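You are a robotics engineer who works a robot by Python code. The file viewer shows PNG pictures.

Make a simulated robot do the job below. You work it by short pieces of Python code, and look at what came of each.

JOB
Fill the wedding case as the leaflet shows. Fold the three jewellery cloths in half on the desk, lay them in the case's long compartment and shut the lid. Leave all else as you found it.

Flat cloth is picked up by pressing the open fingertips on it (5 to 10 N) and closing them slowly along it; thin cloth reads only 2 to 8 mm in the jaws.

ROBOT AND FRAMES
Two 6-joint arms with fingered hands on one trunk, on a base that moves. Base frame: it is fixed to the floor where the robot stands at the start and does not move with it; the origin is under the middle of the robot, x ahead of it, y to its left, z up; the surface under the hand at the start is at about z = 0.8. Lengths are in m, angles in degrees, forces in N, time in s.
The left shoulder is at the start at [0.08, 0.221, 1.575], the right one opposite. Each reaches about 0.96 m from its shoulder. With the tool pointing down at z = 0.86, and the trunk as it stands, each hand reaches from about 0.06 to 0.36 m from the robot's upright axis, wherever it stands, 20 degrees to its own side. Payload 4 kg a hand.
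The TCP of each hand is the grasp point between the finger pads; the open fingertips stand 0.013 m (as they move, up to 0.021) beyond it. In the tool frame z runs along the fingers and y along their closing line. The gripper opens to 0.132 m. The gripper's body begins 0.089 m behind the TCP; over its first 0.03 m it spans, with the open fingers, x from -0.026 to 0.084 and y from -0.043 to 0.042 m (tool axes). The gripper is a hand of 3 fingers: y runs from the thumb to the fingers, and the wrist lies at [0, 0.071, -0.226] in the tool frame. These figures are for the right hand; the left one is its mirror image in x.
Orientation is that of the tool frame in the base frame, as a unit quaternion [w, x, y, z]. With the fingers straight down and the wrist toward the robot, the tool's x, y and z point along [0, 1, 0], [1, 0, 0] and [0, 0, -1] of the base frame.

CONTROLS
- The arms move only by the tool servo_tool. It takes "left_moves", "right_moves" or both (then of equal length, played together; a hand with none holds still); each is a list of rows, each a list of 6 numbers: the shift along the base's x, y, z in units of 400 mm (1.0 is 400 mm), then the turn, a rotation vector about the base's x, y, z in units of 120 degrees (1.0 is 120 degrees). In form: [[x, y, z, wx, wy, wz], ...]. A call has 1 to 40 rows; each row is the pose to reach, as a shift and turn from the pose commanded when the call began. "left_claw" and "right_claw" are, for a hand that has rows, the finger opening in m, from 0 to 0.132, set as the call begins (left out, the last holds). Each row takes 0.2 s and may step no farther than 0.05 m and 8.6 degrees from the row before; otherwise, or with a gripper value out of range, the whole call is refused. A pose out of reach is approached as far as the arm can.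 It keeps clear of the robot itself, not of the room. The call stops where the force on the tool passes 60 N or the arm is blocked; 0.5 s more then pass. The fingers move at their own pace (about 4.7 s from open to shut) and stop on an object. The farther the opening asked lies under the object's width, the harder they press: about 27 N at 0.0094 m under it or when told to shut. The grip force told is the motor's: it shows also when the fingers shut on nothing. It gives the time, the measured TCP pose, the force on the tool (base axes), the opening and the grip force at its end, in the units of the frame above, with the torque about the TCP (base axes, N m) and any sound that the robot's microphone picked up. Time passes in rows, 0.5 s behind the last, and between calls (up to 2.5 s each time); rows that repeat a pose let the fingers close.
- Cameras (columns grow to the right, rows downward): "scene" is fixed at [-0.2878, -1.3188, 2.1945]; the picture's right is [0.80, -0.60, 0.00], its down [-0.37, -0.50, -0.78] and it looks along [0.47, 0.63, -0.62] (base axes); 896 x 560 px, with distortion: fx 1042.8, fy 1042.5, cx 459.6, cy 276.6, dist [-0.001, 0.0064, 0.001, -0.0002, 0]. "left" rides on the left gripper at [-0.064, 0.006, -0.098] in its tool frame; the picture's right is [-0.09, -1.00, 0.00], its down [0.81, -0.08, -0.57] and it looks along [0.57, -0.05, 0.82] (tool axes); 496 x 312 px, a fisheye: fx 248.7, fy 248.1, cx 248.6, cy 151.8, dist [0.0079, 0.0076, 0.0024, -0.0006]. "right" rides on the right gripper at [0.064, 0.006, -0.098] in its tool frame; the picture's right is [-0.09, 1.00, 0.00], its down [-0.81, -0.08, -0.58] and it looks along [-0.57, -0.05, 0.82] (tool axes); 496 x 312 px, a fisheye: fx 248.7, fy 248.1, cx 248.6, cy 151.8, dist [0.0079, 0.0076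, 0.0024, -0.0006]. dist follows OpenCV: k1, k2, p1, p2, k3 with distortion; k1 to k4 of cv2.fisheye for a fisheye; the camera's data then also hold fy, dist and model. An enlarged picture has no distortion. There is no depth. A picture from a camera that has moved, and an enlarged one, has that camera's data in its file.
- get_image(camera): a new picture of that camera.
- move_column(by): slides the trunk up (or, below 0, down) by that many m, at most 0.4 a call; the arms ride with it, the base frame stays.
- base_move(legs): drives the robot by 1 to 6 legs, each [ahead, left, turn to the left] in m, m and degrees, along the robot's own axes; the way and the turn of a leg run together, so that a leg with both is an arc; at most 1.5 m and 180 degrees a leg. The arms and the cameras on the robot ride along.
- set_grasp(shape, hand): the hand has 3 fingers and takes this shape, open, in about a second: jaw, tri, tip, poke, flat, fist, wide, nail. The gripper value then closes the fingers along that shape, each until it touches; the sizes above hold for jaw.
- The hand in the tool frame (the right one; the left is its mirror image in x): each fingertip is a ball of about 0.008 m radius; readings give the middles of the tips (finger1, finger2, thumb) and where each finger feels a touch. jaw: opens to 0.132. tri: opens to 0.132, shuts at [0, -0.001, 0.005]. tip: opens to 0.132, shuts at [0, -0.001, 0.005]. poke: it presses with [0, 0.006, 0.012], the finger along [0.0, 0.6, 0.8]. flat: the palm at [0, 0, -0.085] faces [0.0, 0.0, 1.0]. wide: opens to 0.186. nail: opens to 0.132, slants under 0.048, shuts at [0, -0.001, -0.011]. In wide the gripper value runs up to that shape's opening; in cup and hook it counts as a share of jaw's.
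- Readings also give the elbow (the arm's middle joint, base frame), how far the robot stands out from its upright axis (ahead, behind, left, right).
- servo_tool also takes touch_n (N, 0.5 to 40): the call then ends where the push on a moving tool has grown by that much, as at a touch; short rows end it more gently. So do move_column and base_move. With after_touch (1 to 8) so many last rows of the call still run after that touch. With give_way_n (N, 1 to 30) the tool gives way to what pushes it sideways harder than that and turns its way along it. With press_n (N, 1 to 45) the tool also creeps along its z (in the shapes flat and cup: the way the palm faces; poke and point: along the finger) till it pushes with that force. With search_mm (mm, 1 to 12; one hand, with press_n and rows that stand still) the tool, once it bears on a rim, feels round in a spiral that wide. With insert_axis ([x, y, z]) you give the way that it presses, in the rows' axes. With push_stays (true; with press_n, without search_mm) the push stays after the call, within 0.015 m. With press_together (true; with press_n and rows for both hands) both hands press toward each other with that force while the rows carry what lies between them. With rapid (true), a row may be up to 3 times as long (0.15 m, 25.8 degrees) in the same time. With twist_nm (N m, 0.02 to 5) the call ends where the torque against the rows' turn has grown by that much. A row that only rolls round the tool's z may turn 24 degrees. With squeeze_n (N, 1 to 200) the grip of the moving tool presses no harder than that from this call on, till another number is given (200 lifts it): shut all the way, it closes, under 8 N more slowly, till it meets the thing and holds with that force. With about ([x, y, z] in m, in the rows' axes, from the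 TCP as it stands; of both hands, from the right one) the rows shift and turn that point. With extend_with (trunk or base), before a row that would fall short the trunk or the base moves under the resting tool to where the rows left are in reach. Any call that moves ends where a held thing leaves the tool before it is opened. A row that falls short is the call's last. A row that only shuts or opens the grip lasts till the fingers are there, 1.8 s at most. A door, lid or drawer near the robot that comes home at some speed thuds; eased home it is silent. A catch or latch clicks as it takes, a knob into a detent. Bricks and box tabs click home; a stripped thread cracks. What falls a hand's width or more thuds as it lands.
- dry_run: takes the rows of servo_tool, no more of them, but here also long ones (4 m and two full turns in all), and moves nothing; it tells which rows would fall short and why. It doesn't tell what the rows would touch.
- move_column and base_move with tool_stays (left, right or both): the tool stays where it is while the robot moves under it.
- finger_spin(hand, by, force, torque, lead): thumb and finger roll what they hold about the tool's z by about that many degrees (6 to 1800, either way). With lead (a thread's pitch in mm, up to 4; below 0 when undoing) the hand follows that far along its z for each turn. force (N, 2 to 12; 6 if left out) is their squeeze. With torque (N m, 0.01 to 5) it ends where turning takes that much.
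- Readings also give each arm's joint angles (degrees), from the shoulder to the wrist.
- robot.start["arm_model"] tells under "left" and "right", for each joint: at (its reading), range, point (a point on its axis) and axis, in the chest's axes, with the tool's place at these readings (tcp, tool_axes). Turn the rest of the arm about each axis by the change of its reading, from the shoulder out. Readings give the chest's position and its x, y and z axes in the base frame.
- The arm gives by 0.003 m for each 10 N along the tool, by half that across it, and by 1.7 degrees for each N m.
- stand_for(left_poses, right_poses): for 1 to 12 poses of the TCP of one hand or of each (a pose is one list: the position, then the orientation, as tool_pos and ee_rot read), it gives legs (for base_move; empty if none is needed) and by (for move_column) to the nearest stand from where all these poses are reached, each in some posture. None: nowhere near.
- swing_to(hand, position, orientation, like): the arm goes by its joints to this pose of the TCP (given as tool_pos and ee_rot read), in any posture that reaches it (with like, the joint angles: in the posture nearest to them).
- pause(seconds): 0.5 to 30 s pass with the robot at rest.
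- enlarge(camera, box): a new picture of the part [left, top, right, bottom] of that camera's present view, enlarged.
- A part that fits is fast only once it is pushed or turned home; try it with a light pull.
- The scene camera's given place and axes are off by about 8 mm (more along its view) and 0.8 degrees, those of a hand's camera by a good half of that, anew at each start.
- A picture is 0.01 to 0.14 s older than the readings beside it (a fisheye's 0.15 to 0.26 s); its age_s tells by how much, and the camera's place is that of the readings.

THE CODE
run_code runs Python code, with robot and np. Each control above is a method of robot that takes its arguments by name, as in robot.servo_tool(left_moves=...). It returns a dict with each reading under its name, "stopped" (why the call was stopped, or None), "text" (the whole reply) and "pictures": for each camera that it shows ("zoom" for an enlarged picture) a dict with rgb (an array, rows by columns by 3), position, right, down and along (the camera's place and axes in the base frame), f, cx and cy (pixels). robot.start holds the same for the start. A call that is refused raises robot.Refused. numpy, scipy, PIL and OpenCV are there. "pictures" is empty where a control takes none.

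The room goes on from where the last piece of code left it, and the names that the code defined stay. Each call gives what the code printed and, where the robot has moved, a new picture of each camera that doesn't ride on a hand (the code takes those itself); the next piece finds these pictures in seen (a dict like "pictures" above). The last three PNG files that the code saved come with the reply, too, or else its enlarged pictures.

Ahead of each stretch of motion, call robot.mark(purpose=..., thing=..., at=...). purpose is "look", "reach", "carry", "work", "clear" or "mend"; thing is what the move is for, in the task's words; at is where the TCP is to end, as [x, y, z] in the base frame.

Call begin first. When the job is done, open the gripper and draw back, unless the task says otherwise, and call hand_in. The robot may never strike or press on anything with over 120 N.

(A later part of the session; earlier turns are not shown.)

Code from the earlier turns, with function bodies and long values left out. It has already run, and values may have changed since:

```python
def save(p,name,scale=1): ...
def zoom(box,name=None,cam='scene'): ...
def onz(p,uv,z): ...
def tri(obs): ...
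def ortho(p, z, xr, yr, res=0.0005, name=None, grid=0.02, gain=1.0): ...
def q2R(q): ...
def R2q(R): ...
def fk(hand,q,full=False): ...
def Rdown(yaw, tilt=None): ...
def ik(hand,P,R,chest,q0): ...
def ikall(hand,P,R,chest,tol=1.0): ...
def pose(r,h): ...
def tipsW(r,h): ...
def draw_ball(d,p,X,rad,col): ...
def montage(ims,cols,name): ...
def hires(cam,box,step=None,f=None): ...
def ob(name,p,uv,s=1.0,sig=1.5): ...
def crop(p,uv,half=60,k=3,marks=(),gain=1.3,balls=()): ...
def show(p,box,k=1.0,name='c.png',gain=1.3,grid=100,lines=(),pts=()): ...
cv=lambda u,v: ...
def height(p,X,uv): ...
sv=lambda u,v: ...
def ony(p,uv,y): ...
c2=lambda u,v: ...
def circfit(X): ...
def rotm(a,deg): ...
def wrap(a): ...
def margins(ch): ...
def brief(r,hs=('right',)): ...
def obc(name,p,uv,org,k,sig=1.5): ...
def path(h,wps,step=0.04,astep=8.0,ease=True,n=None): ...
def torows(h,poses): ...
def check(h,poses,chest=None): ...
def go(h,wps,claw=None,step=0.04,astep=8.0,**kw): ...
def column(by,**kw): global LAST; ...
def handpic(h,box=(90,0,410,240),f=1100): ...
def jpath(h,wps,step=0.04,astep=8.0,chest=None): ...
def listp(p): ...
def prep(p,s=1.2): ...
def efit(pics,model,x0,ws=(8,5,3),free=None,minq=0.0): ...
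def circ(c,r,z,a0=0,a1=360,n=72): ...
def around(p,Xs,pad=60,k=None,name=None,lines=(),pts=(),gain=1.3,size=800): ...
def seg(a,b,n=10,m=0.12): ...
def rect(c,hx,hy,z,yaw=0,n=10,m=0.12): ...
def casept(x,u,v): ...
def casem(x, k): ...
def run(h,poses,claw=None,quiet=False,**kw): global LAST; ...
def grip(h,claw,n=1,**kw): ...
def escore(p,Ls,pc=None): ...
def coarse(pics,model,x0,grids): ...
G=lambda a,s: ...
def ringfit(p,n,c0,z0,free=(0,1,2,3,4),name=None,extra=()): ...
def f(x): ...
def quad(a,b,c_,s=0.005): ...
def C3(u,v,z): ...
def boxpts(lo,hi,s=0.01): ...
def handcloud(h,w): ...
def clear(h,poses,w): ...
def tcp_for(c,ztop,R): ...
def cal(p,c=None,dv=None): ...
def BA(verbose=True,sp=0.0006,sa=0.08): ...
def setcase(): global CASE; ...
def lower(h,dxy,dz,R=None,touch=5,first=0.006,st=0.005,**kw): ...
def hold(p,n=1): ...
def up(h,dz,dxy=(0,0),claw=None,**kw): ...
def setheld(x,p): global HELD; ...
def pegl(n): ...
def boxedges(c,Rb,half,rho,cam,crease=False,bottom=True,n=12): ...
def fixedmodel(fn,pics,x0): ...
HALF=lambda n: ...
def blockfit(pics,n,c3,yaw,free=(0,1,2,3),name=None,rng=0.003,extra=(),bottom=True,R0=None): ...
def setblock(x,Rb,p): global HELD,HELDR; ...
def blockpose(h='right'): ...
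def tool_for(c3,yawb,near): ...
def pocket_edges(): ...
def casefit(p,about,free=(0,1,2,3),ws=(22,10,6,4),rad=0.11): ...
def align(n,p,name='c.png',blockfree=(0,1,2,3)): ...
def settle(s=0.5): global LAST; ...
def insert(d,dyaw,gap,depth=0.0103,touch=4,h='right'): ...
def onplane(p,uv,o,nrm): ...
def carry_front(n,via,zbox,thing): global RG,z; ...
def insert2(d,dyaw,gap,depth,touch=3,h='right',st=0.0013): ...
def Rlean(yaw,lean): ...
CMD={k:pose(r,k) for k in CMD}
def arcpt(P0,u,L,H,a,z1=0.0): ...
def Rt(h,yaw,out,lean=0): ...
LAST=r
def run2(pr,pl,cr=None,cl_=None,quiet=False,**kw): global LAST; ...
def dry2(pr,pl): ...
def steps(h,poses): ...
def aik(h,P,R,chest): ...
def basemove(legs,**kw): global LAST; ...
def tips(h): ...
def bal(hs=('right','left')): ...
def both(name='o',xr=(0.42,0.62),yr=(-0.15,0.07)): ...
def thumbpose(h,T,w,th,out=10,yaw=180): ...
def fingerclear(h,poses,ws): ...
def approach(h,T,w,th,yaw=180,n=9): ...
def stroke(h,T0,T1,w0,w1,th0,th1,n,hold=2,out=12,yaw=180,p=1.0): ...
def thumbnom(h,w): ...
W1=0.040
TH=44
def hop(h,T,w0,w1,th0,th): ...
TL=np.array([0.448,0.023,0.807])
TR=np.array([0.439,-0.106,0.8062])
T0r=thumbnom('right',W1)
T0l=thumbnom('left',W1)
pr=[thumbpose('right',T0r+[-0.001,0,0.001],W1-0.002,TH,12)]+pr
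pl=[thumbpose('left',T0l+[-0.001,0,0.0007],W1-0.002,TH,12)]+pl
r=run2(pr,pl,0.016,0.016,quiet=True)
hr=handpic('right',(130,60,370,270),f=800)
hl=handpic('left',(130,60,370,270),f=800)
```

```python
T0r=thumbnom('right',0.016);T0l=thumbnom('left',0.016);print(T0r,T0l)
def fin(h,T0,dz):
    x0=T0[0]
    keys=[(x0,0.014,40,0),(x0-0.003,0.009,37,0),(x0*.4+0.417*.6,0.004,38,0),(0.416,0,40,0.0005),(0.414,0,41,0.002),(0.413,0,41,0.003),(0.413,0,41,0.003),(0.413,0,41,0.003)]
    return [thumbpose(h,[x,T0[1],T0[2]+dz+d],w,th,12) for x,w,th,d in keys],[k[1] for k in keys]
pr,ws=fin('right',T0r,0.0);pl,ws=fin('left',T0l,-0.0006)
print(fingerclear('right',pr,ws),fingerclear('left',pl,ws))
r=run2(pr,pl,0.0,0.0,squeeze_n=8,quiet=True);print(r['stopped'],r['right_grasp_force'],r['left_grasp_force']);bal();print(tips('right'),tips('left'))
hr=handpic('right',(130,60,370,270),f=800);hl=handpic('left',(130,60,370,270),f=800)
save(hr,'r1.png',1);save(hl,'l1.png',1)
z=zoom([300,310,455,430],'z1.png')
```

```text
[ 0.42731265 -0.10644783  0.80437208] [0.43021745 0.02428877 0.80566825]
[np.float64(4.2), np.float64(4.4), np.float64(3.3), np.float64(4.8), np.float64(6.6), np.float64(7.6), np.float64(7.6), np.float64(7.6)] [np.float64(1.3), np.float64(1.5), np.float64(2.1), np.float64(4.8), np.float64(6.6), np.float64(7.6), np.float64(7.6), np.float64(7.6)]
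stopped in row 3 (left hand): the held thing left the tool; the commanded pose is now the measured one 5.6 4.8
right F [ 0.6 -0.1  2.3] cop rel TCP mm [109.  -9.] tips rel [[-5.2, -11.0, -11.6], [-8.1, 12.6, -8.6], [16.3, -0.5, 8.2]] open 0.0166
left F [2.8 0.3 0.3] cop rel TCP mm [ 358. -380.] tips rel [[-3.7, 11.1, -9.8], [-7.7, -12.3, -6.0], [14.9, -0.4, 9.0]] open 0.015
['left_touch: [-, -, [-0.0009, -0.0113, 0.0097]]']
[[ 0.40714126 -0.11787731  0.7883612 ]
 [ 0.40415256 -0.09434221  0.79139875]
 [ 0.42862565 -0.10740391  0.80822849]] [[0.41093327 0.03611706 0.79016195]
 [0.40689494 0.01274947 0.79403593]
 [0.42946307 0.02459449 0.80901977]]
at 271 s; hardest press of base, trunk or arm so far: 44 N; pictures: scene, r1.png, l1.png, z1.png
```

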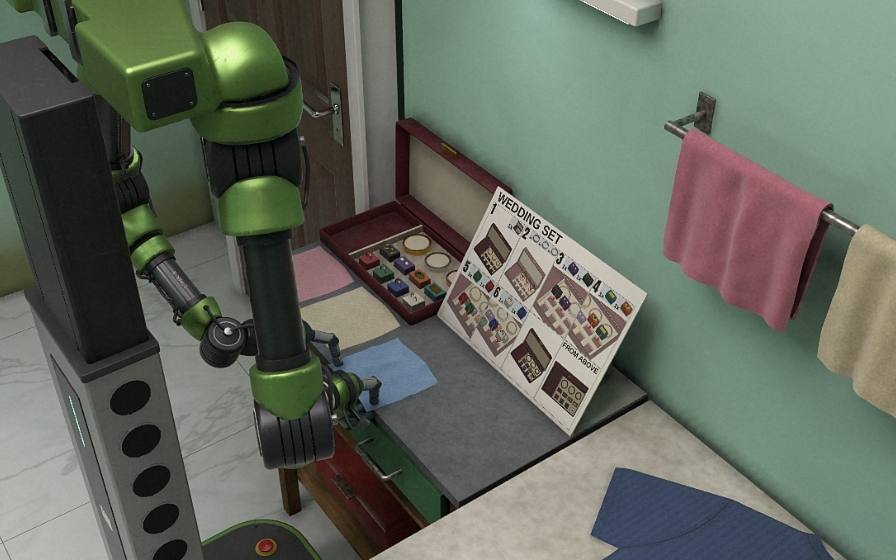

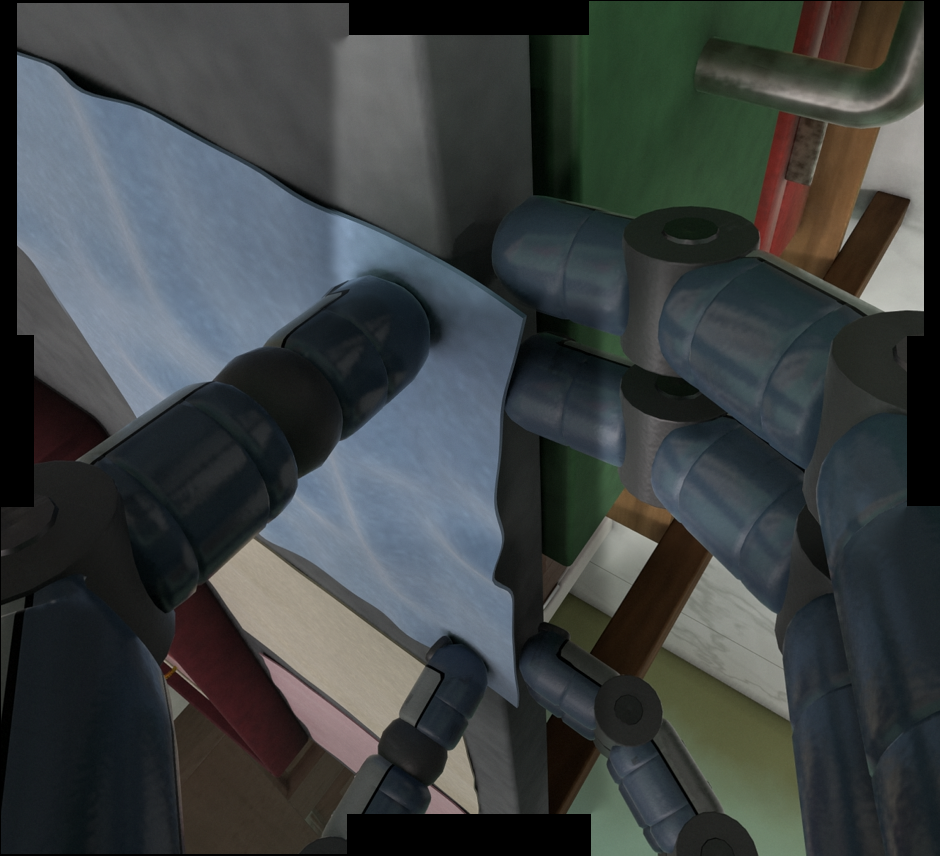

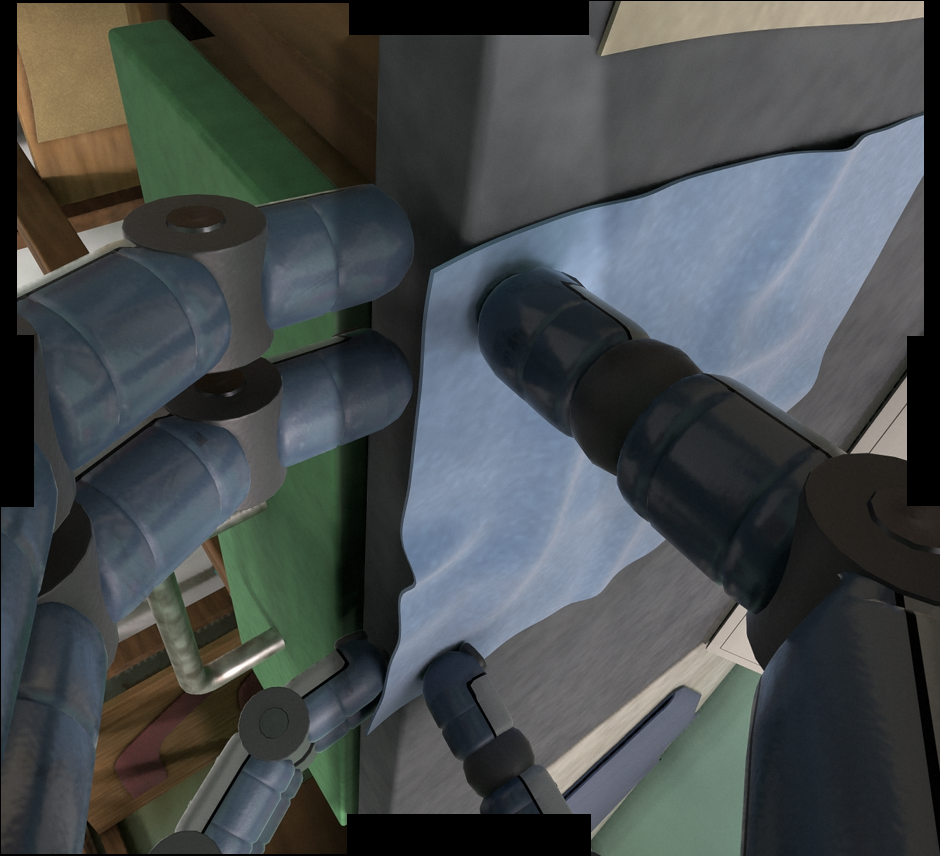

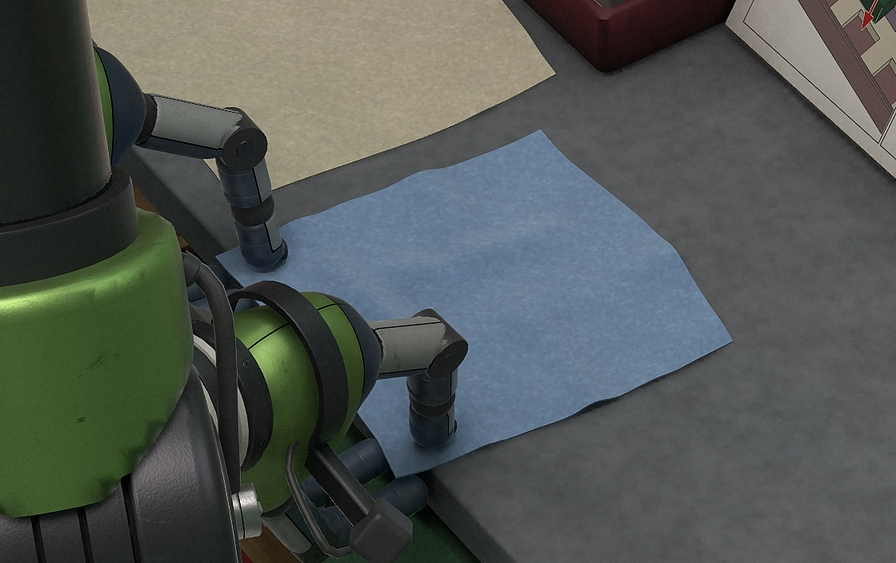

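```python
def rel(h,ds): P,R=CMD[h];return [(P+np.array(d),R) for d in ds]
ds=[(-0.003,0,0.0),(-0.007,0,0.0003),(-0.010,0,0.001)]
r=run2(rel('right',ds),rel('left',ds),0.013,0.013,quiet=True);print(r['stopped'],r['right_grasp_force'],r['left_grasp_force']);print(tips('right'),tips('left'))
ds=[(-0.001,0,0.002),(-0.002,0,0.004),(-0.002,0,0.006),(-0.002,0,0.007),(-0.002,0,0.007),(-0.002,0,0.007)]
r=run2(rel('right',ds),rel('left',ds),0.0,0.0,squeeze_n=8,quiet=True);print(r['stopped'],r['right_grasp_force'],r['left_grasp_force']);bal();print(tips('right'),tips('left'))
hr=handpic('right',(130,60,370,270),f=800);hl=handpic('left',(130,60,370,270),f=800)
save(hr,'r1.png',1);save(hl,'l1.png',1)
z=zoom([300,310,455,430],'z1.png')
```

```text
None 0.1 0.0
[[ 0.39530978 -0.11690415  0.78659477]
 [ 0.39301198 -0.09327157  0.79138032]
 [ 0.41809688 -0.10516434  0.807733  ]] [[0.39777159 0.03634367 0.78781921]
 [0.39488998 0.01210355 0.79100712]
 [0.42059195 0.02450909 0.80913339]]
None 7.9 8.4
right F [-0.4  1.2 -0.8] cop rel TCP mm [ 325. -176.] tips rel [[4.3, -11.0, 3.0], [0.1, 12.8, 5.9], [10.5, 0.3, 12.2]] open 0.0009
left F [ 0.8  0.2 -3.5] cop rel TCP mm [ 288. -423.] tips rel [[3.1, 10.8, 3.2], [0.7, -12.6, 7.6], [9.8, -0.7, 11.8]] open 0.0
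[]
[[ 0.40410924 -0.11795624  0.80300748]
 [ 0.39989786 -0.09423796  0.80587931]
 [ 0.4102724  -0.10668058  0.81215706]] [[0.40527791 0.03569397 0.80324474]
 [0.40287316 0.01231685 0.80763764]
 [0.41202889 0.02417758 0.81183236]]
at 276 s; hardest press of base, trunk or arm so far: 44 N; pictures: scene, r1.png, l1.png, z1.png
```

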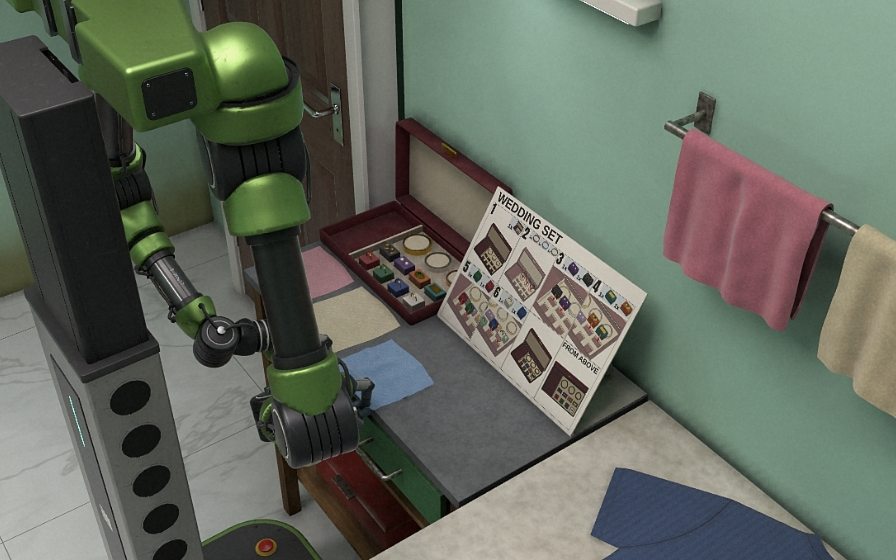

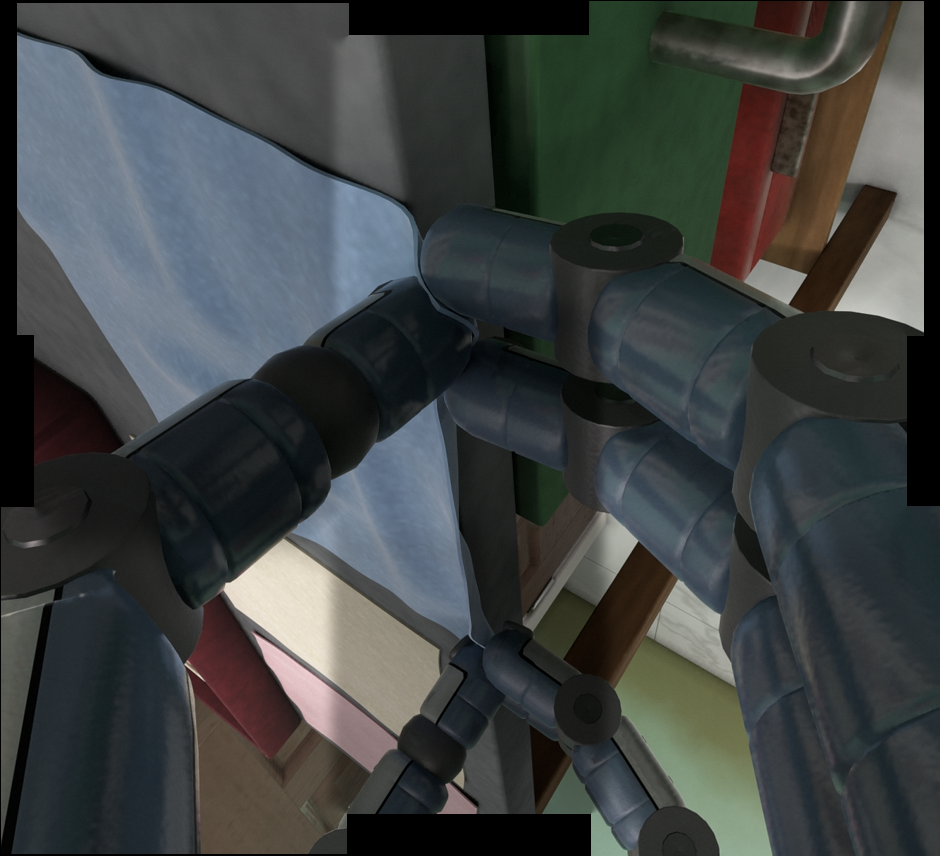

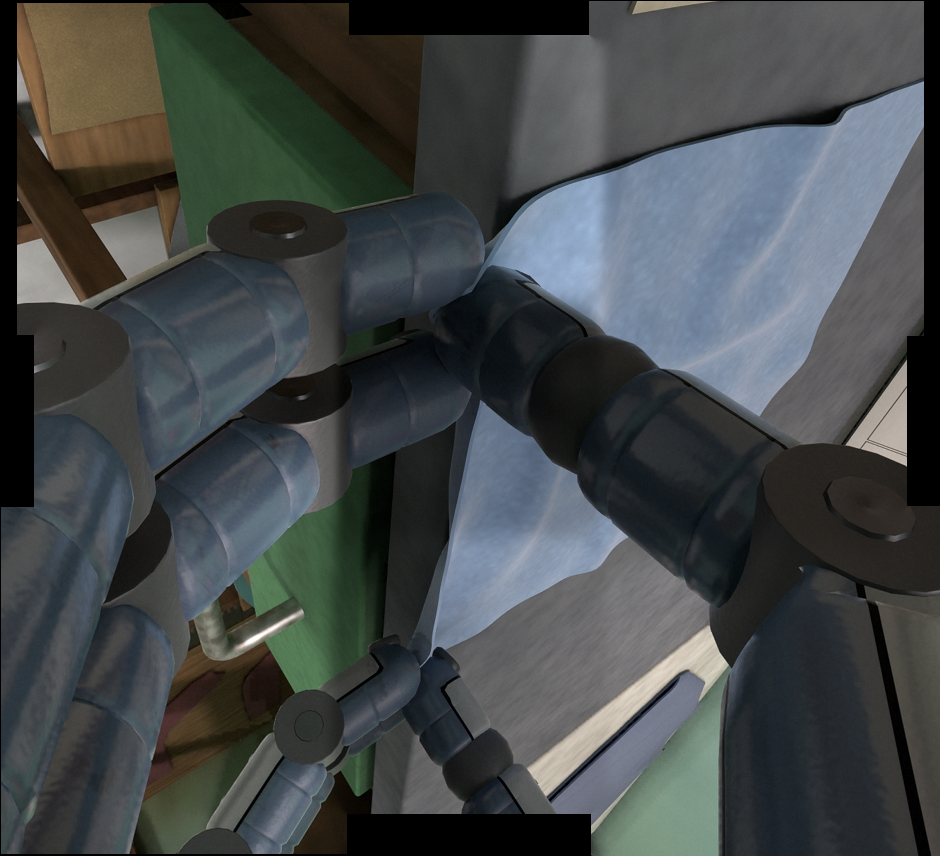

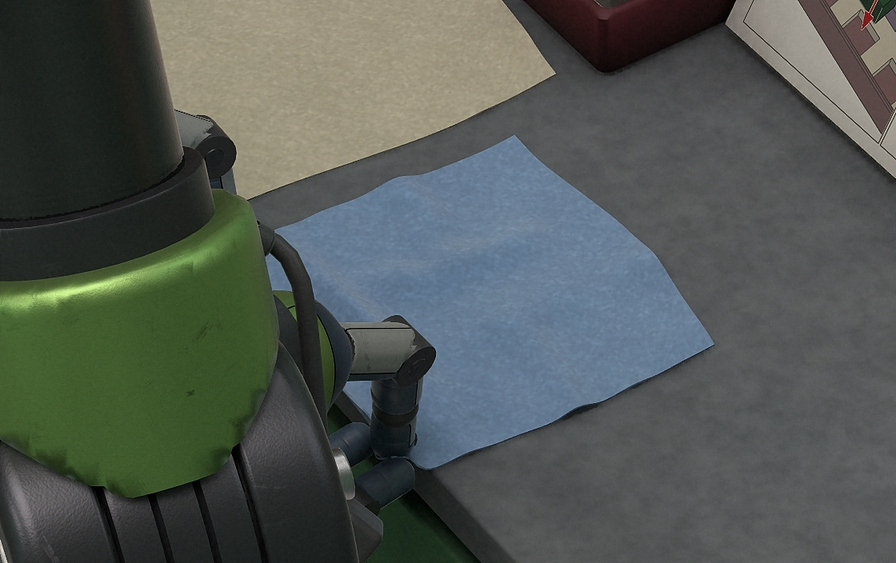

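```python
z['cam']='scene';c=cal(z)
BLc=np.array(onz(c,(515,136),0.801)).ravel();BRc=np.array(onz(c,(714,345),0.801)).ravel();print(BLc,BRc)
def foldpath(h,back,inset,angs,th1=-12,H=0.060,z1=0.820,L=0.012,out=12,yaw=180,P0=None,th0=None):
    tgt=np.array([back[0]-L,back[1]+(inset if h=='right' else -inset),z1]);o=[]
    for a in angs:
        s=(1-np.cos(np.radians(a)))/2
        P=P0+(tgt-P0)*s+[0,0,H*np.sin(np.radians(a))*(1-0.12*np.sin(np.radians(a))**2*0)-((tgt[2]+P0[2])/2-0.806)*np.sin(np.radians(a))]
        o.append((P,Rt(h,yaw,out,th0+(th1-th0)*a/180)))
    return o
F0={h:CMD[h][0].copy() for h in CMD};TH00=np.degrees(np.arcsin(CMD['right'][1][0,2]/np.cos(np.radians(12))));print(F0,TH00)
A1=[10,24,40,56,73,90];A2=[106,122,138,153,166,176,180]
fr=lambda A:foldpath('right',BRc,0.013,A,P0=F0['right'],th0=TH00);fl=lambda A:foldpath('left',BLc,0.013,A,P0=F0['left'],th0=TH00)
print(np.round([p[0] for p in fr(A1+A2)],3),np.round([p[0] for p in fl(A1+A2)],3))
check('right',fr(A1+A2));check('left',fl(A1+A2));clear('right',fr(A1+A2),0.04);clear('left',fl(A1+A2),0.04);d=dry2(fr(A1+A2),fl(A1+A2))
```

```text
[0.55742503 0.02922345 0.801     ] [ 0.5506719  -0.12641338  0.801     ]
{'left': array([0.4022, 0.0249, 0.8084]), 'right': array([ 0.3998, -0.107 ,  0.8076])} 37.18575589441985
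[[ 0.401 -0.107  0.817]
 [ 0.406 -0.107  0.829]
 [ 0.416 -0.108  0.843]
 [ 0.43  -0.108  0.854]
 [ 0.449 -0.109  0.862]
 [ 0.469 -0.11   0.866]
 [ 0.488 -0.111  0.866]
 [ 0.506 -0.112  0.861]
 [ 0.521 -0.113  0.853]
 [ 0.531 -0.113  0.843]
 [ 0.537 -0.113  0.832]
 [ 0.539 -0.113  0.824]
 [ 0.539 -0.113  0.82 ]] [[0.403 0.025 0.817]
 [0.408 0.025 0.83 ]
 [0.419 0.024 0.843]
 [0.434 0.023 0.854]
 [0.453 0.022 0.862]
 [0.474 0.021 0.866]
 [0.494 0.019 0.866]
 [0.512 0.018 0.861]
 [0.527 0.017 0.853]
 [0.538 0.017 0.843]
 [0.543 0.016 0.832]
 [0.545 0.016 0.824]
 [0.545 0.016 0.82 ]]
rows 13 min margin 7.6 at 12 [ -12.   -7.    0.   92.    4.  -56. -164.] end [ -12.   -7.    0.   92.    4.  -56. -164.] max dq 29.0
rows 13 min margin 23.1 at 12 [ -24.   -2.    0.   87.   -3.  -55. -149.] end [ -24.   -2.    0.   87.   -3.  -55. -149.] max dq 16.0
clearance mm {}
clearance mm {}
every row is in reach
left fingertips at the last pose, as now bent (base frame): [[0.542, 0.028, 0.814], [0.544, 0.004, 0.819], [0.554, 0.016, 0.816]]
right fingertips at the last pose, as now bent (base frame): [[0.537, -0.124, 0.813], [0.537, -0.101, 0.818], [0.549, -0.113, 0.815]]
at 276 s; hardest press of base, trunk or arm so far: 44 N; pictures: scene
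```

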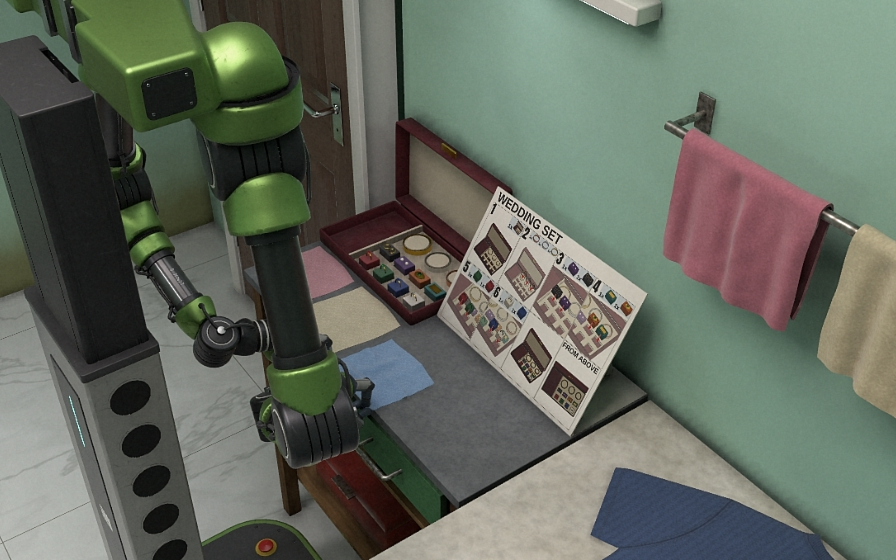

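```python
robot.mark(purpose='work',thing='blue jewellery cloth',at=[0.539,-0.113,0.82])
r=run2(fr(A1),fl(A1),quiet=True);print(r['stopped'],r['right_grasp_force'],r['left_grasp_force'],r['right_opening'],r['left_opening'],r['time'])
save(robot.get_image(camera='right')['pictures']['right'],'r1.png',2);save(robot.get_image(camera='left')['pictures']['left'],'l1.png',2)
z=zoom([300,290,455,420],'z1.png')
```

```text
None 7.8 8.1 0.0009 0.0 278.0
at 278 s; hardest press of base, trunk or arm so far: 44 N; pictures: scene, r1.png, l1.png, z1.png
```

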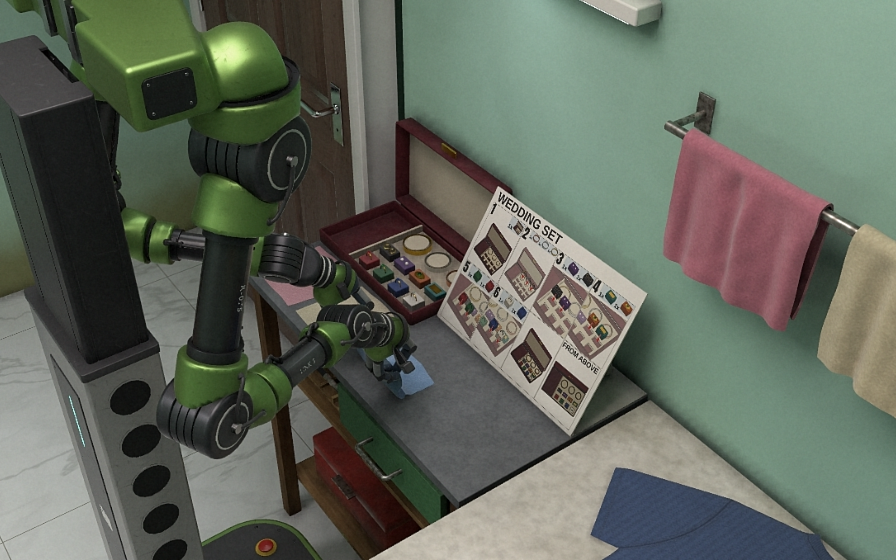

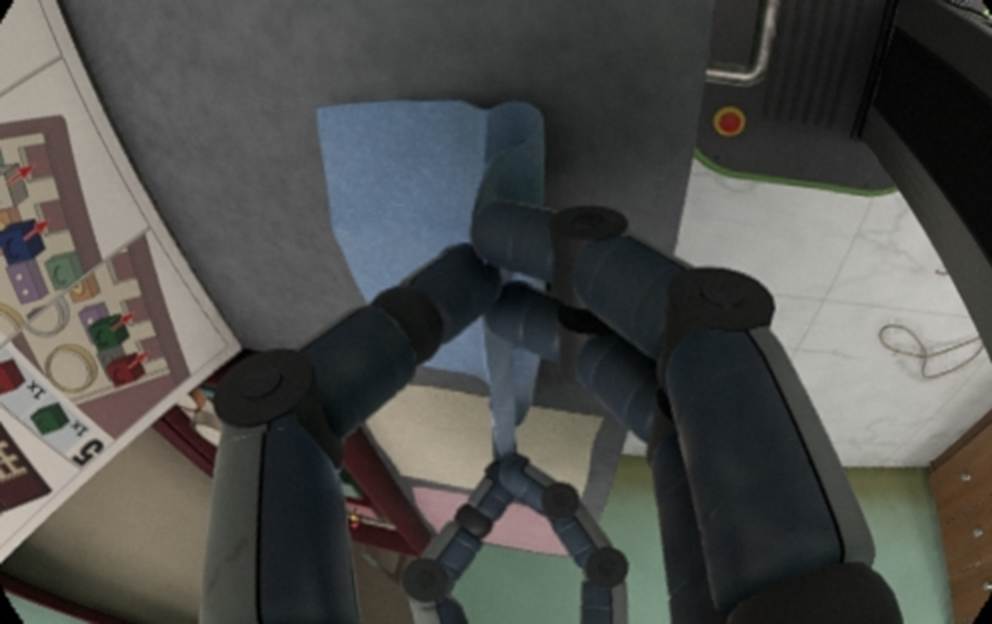

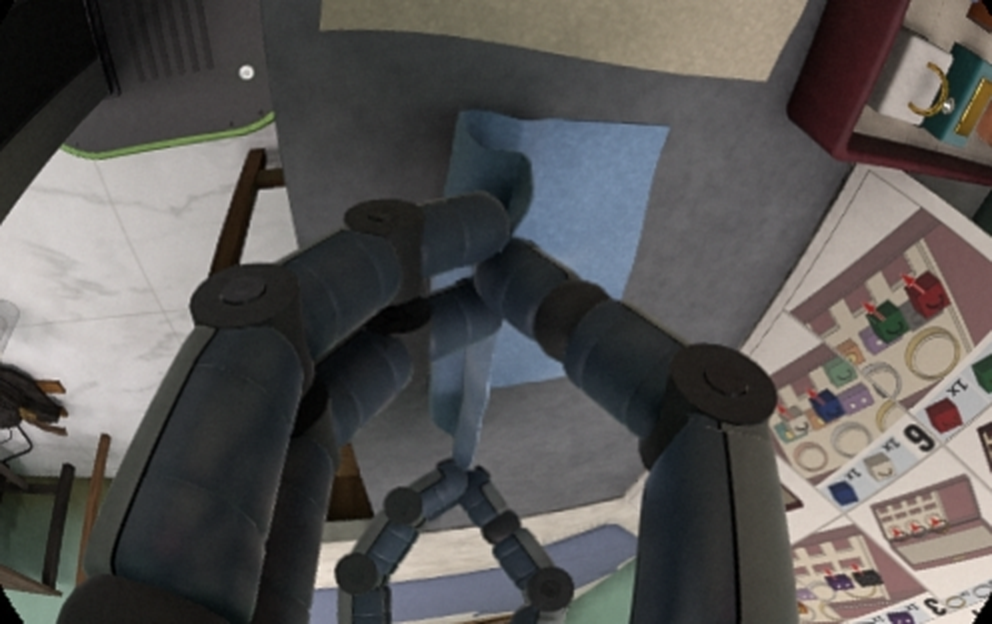

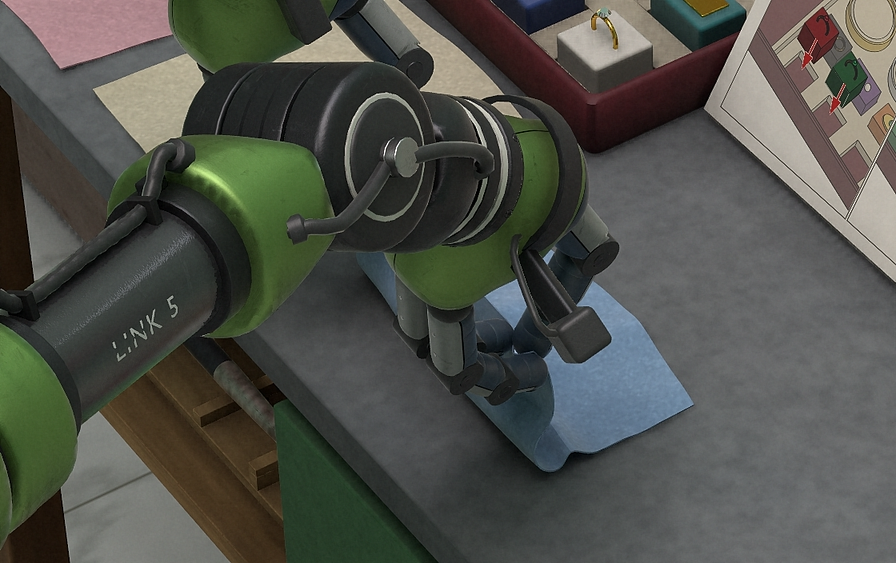

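```python
z['cam']='scene';c=cal(z);print(np.array(onz(c,(693,404),0.801)).ravel())
fr=lambda A:foldpath('right',BRc,0.013,A,P0=F0['right'],th0=TH00,L=0.018,z1=0.819);fl=lambda A:foldpath('left',BLc,0.012,A,P0=F0['left'],th0=TH00,L=0.018,z1=0.819)
r=run2(fr(A2),fl(A2),quiet=True);print(r['stopped'],r['right_grasp_force'],r['left_grasp_force'],r['right_opening'],r['left_opening'],r['time']);bal()
hr=handpic('right',(130,40,370,270),f=800);hl=handpic('left',(130,40,370,270),f=800)
save(hr,'r1.png',1);save(hl,'l1.png',1)
z=zoom([340,320,455,410],'z1.png')
```

```text
[ 0.55087178 -0.12571866  0.801     ]
None 8.0 8.1 0.0007 0.0 280.0
right F [ 0.4 -0.2  0.8] cop rel TCP mm [-71. -21.] tips rel [[-0.6, -10.9, 12.6], [-1.3, 12.8, 17.9], [10.3, 0.4, 14.0]] open 0.0007
left F [ 0.5 -0.7 -0.9] cop rel TCP mm [-258.  165.] tips rel [[-1.8, 10.8, 13.3], [0.8, -13.0, 18.2], [8.0, -1.5, 14.9]] open 0.0
[]
at 280 s; hardest press of base, trunk or arm so far: 44 N; pictures: scene, r1.png, l1.png, z1.png
```

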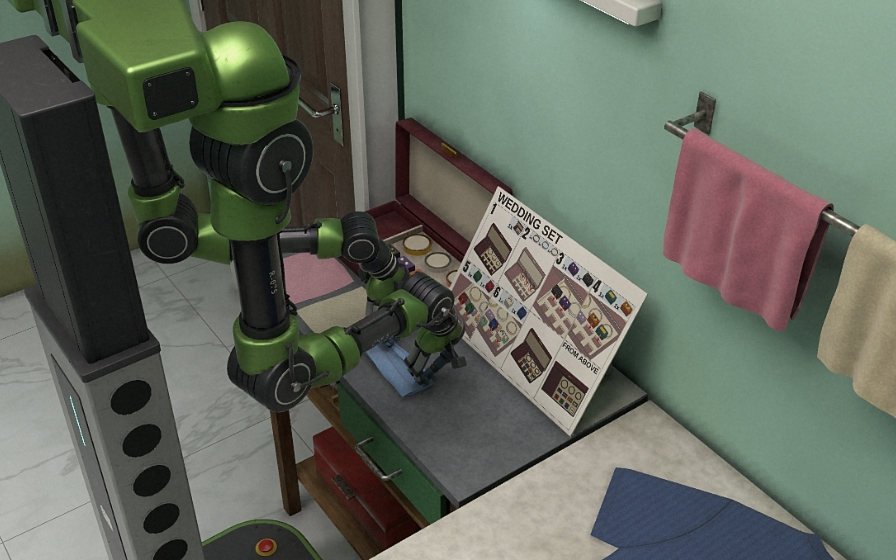

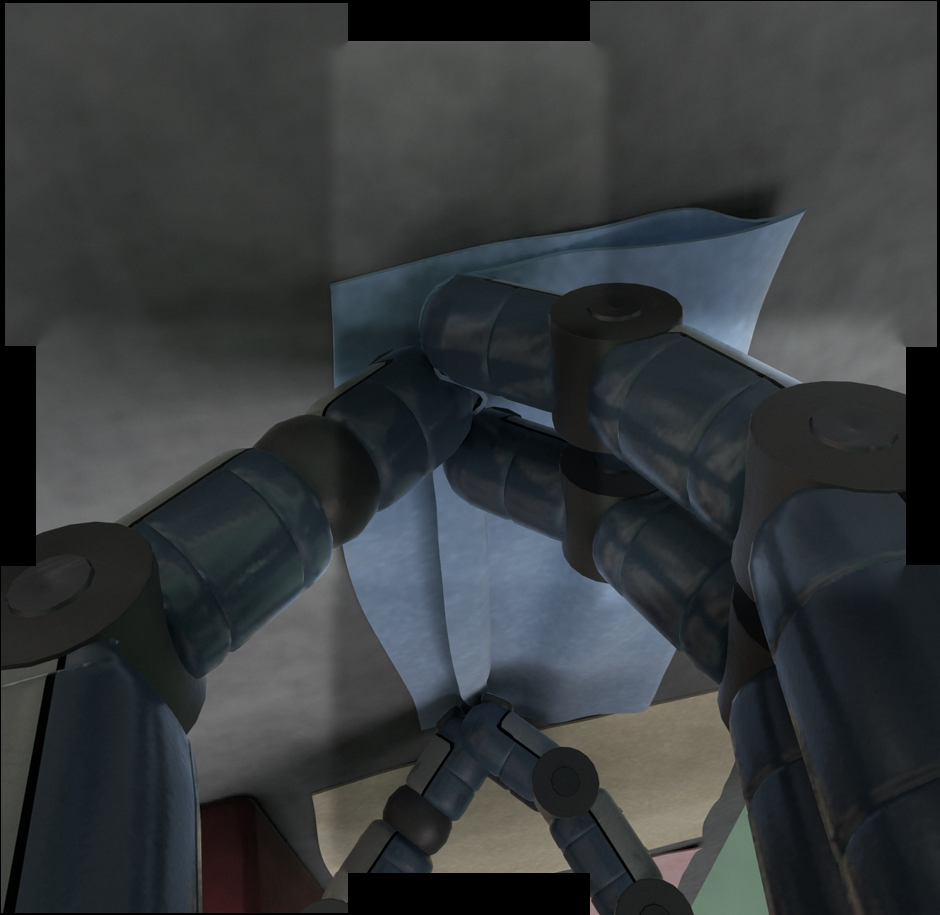

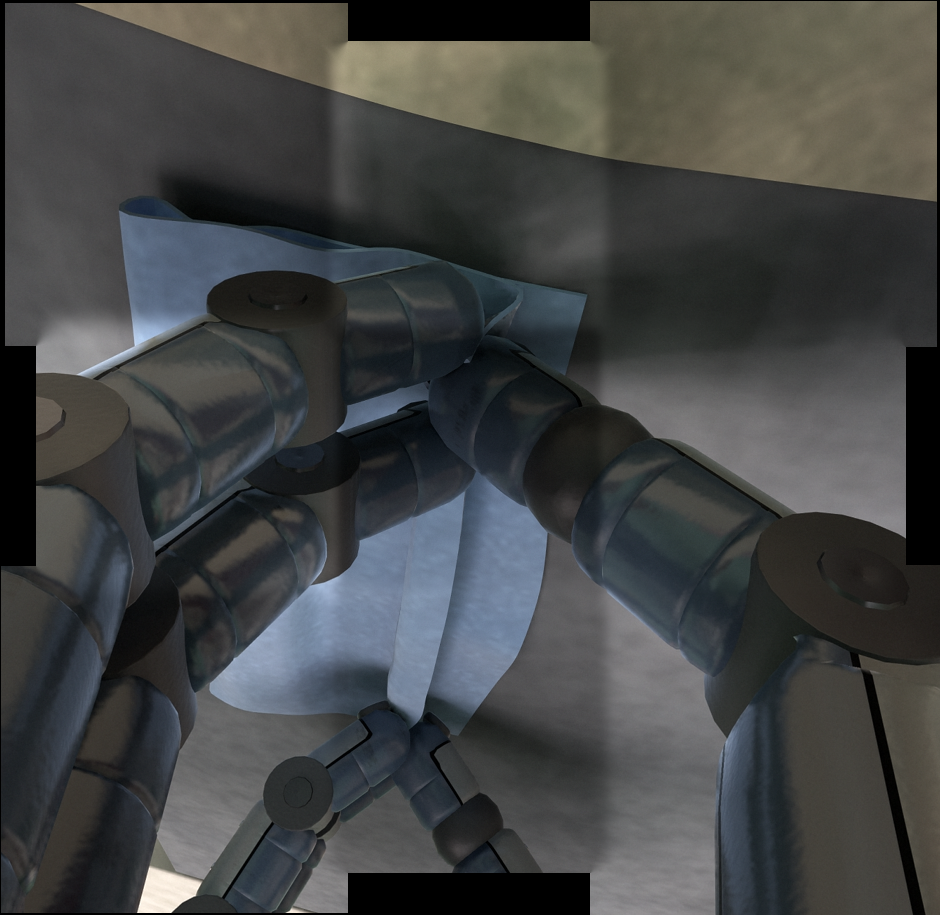

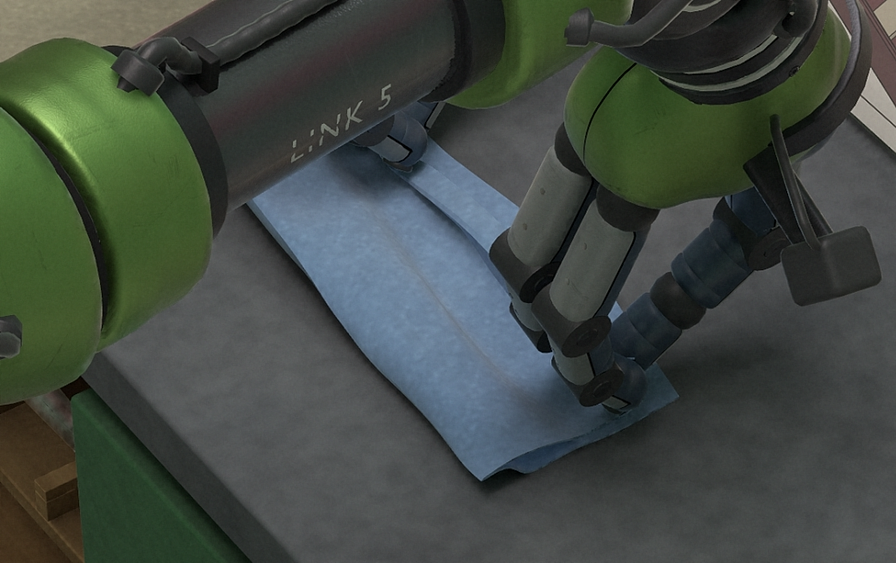

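```python
def adv(h,dx,dz,th0,th1,n=4,dy=0):
    P,R=CMD[h];return [(P+[dx*t,dy*t*(1 if h=='left' else -1),dz*t],Rt(h,180,12,th0+(th1-th0)*t)) for t in np.arange(1,n+1)/n]
pr=adv('right',0.011,0.003,-12,-18,dy=0.001);pl=adv('left',0.011,0.003,-12,-18,dy=0.001)
check('right',pr);clear('right',pr,0.04);clear('left',pl,0.04)
r=run2(pr+pr[-1:],pl+pl[-1:],quiet=True);print(r['stopped'],r['right_grasp_force'],r['left_grasp_force'],r['right_opening'],r['left_opening'],r['time']);bal()
hr=handpic('right',(130,40,370,270),f=800);hl=handpic('left',(130,40,370,270),f=800)
save(hr,'r1.png',1);save(hl,'l1.png',1)
z=zoom([340,320,455,410],'z1.png')
```

```text
rows 4 min margin 6.8 at 3 [ -10.   -3.    0.   88.    6.  -62. -165.] end [ -10.   -3.    0.   88.    6.  -62. -165.] max dq 2.0
clearance mm {}
clearance mm {}
None 7.9 7.8 0.0007 0.0 281.7
right F [ 0.1  0.  -0.1] cop rel TCP mm [-64. 140.] tips rel [[-1.3, -10.9, 15.7], [-1.3, 12.8, 20.9], [9.8, 0.3, 16.0]] open 0.0007
left F [ 0.1 -1.3 -0.9] cop rel TCP mm [-164.  255.] tips rel [[-2.4, 10.8, 16.8], [0.8, -13.0, 21.4], [7.6, -1.5, 17.5]] open 0.0
[]
at 282 s; hardest press of base, trunk or arm so far: 44 N; pictures: scene, r1.png, l1.png, z1.png
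```

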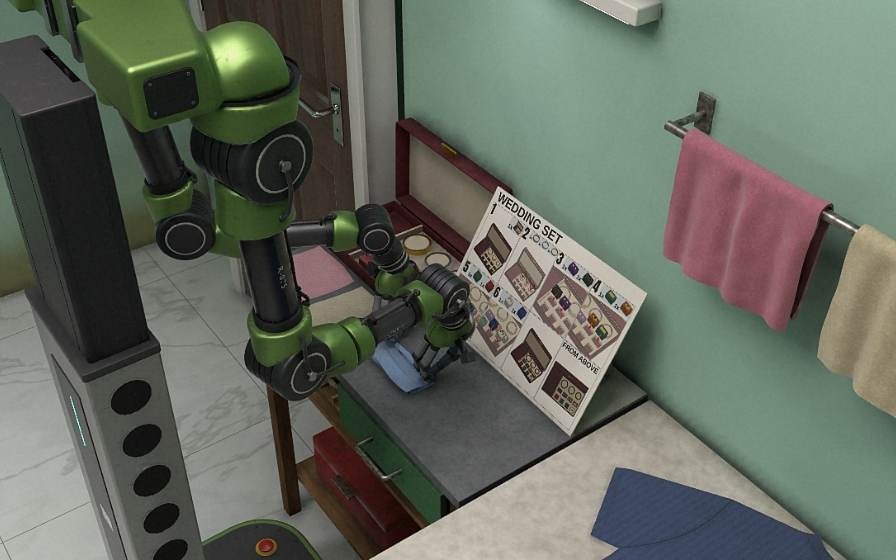

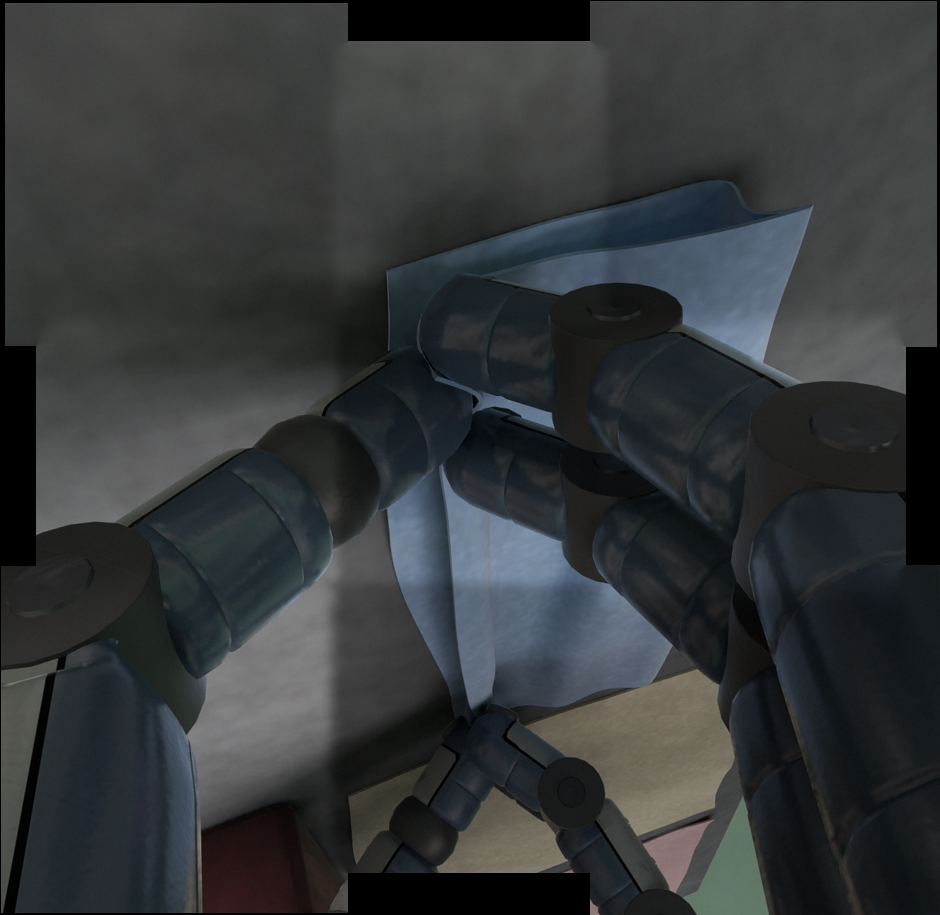

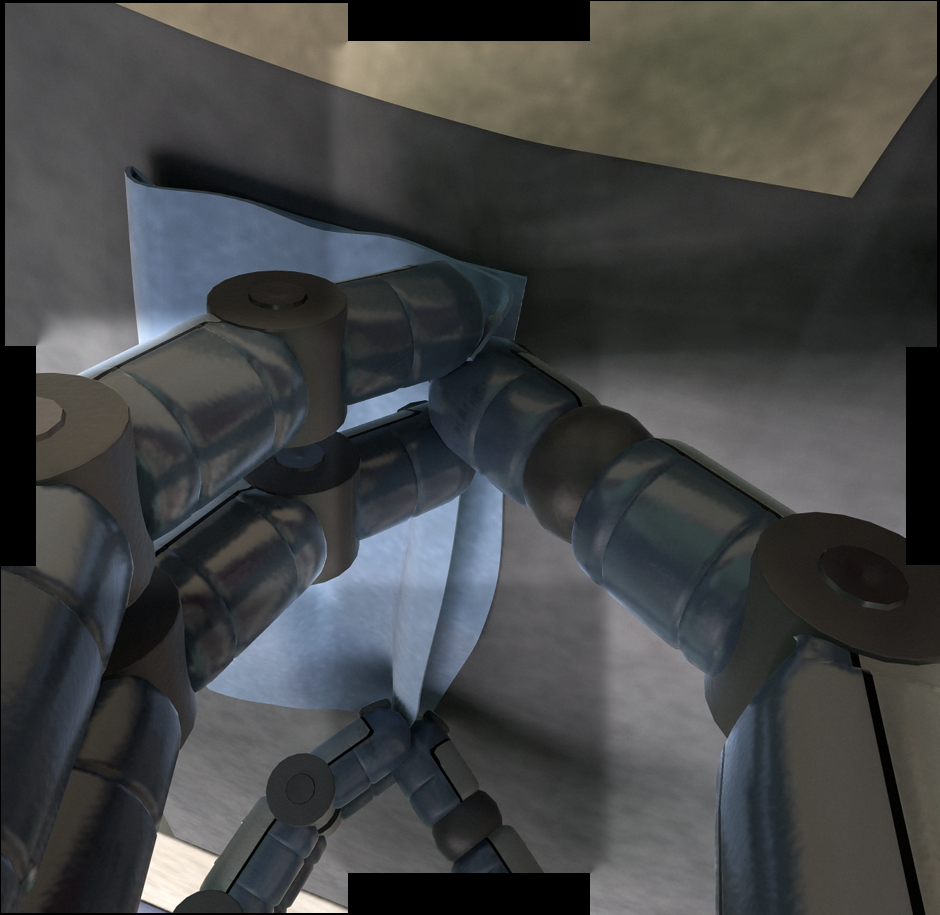

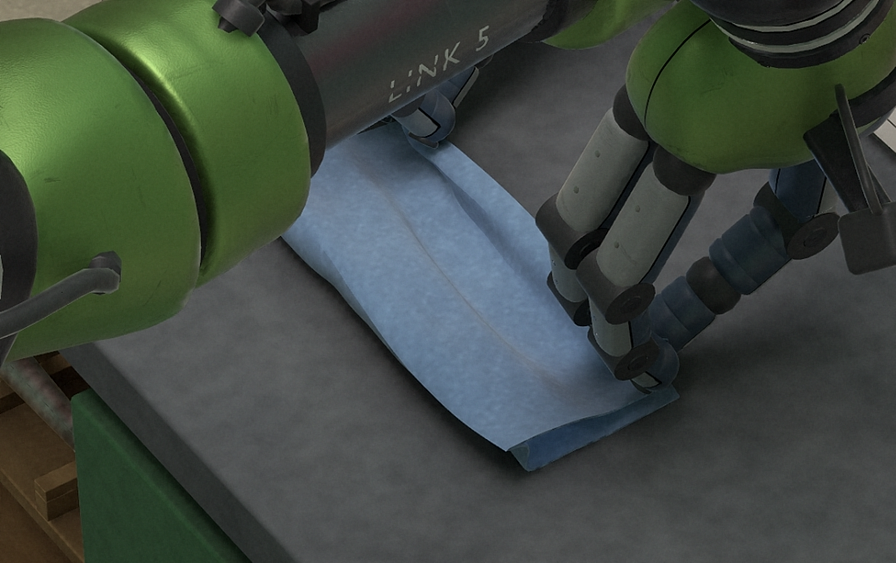

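```python
robot.mark(purpose='clear',thing='blue jewellery cloth',at=[0.53,-0.12,0.88])
ds=[(0,0,-0.001),(0,0,-0.001),(0,0,0.0),(0.001,0,0.002),(0.002,0,0.006)]
r=run2(rel('right',ds),rel('left',ds),0.04,0.04,quiet=True);print(r['stopped'])
pr=path('right',[(CMD['right'][0]+[0.0,-0.002,0.02],Rt('right',180,12,-12)),(np.array([0.52,-0.118,0.885]),Rt('right',180,12,8))],n=5)
pl=path('left',[(CMD['left'][0]+[0.0,0.002,0.02],Rt('left',180,12,-12)),(np.array([0.52,0.03,0.885]),Rt('left',180,12,8))],n=5)
r=run2(pr,pl,0.06,0.06,quiet=True);print(r['stopped']);settle()
both(xr=(0.42,0.62))
z=zoom([340,320,455,410],'z1.png')
```

```text
None
None
at 286 s; hardest press of base, trunk or arm so far: 44 N; pictures: scene, o1.png, o2.png, z1.png
```

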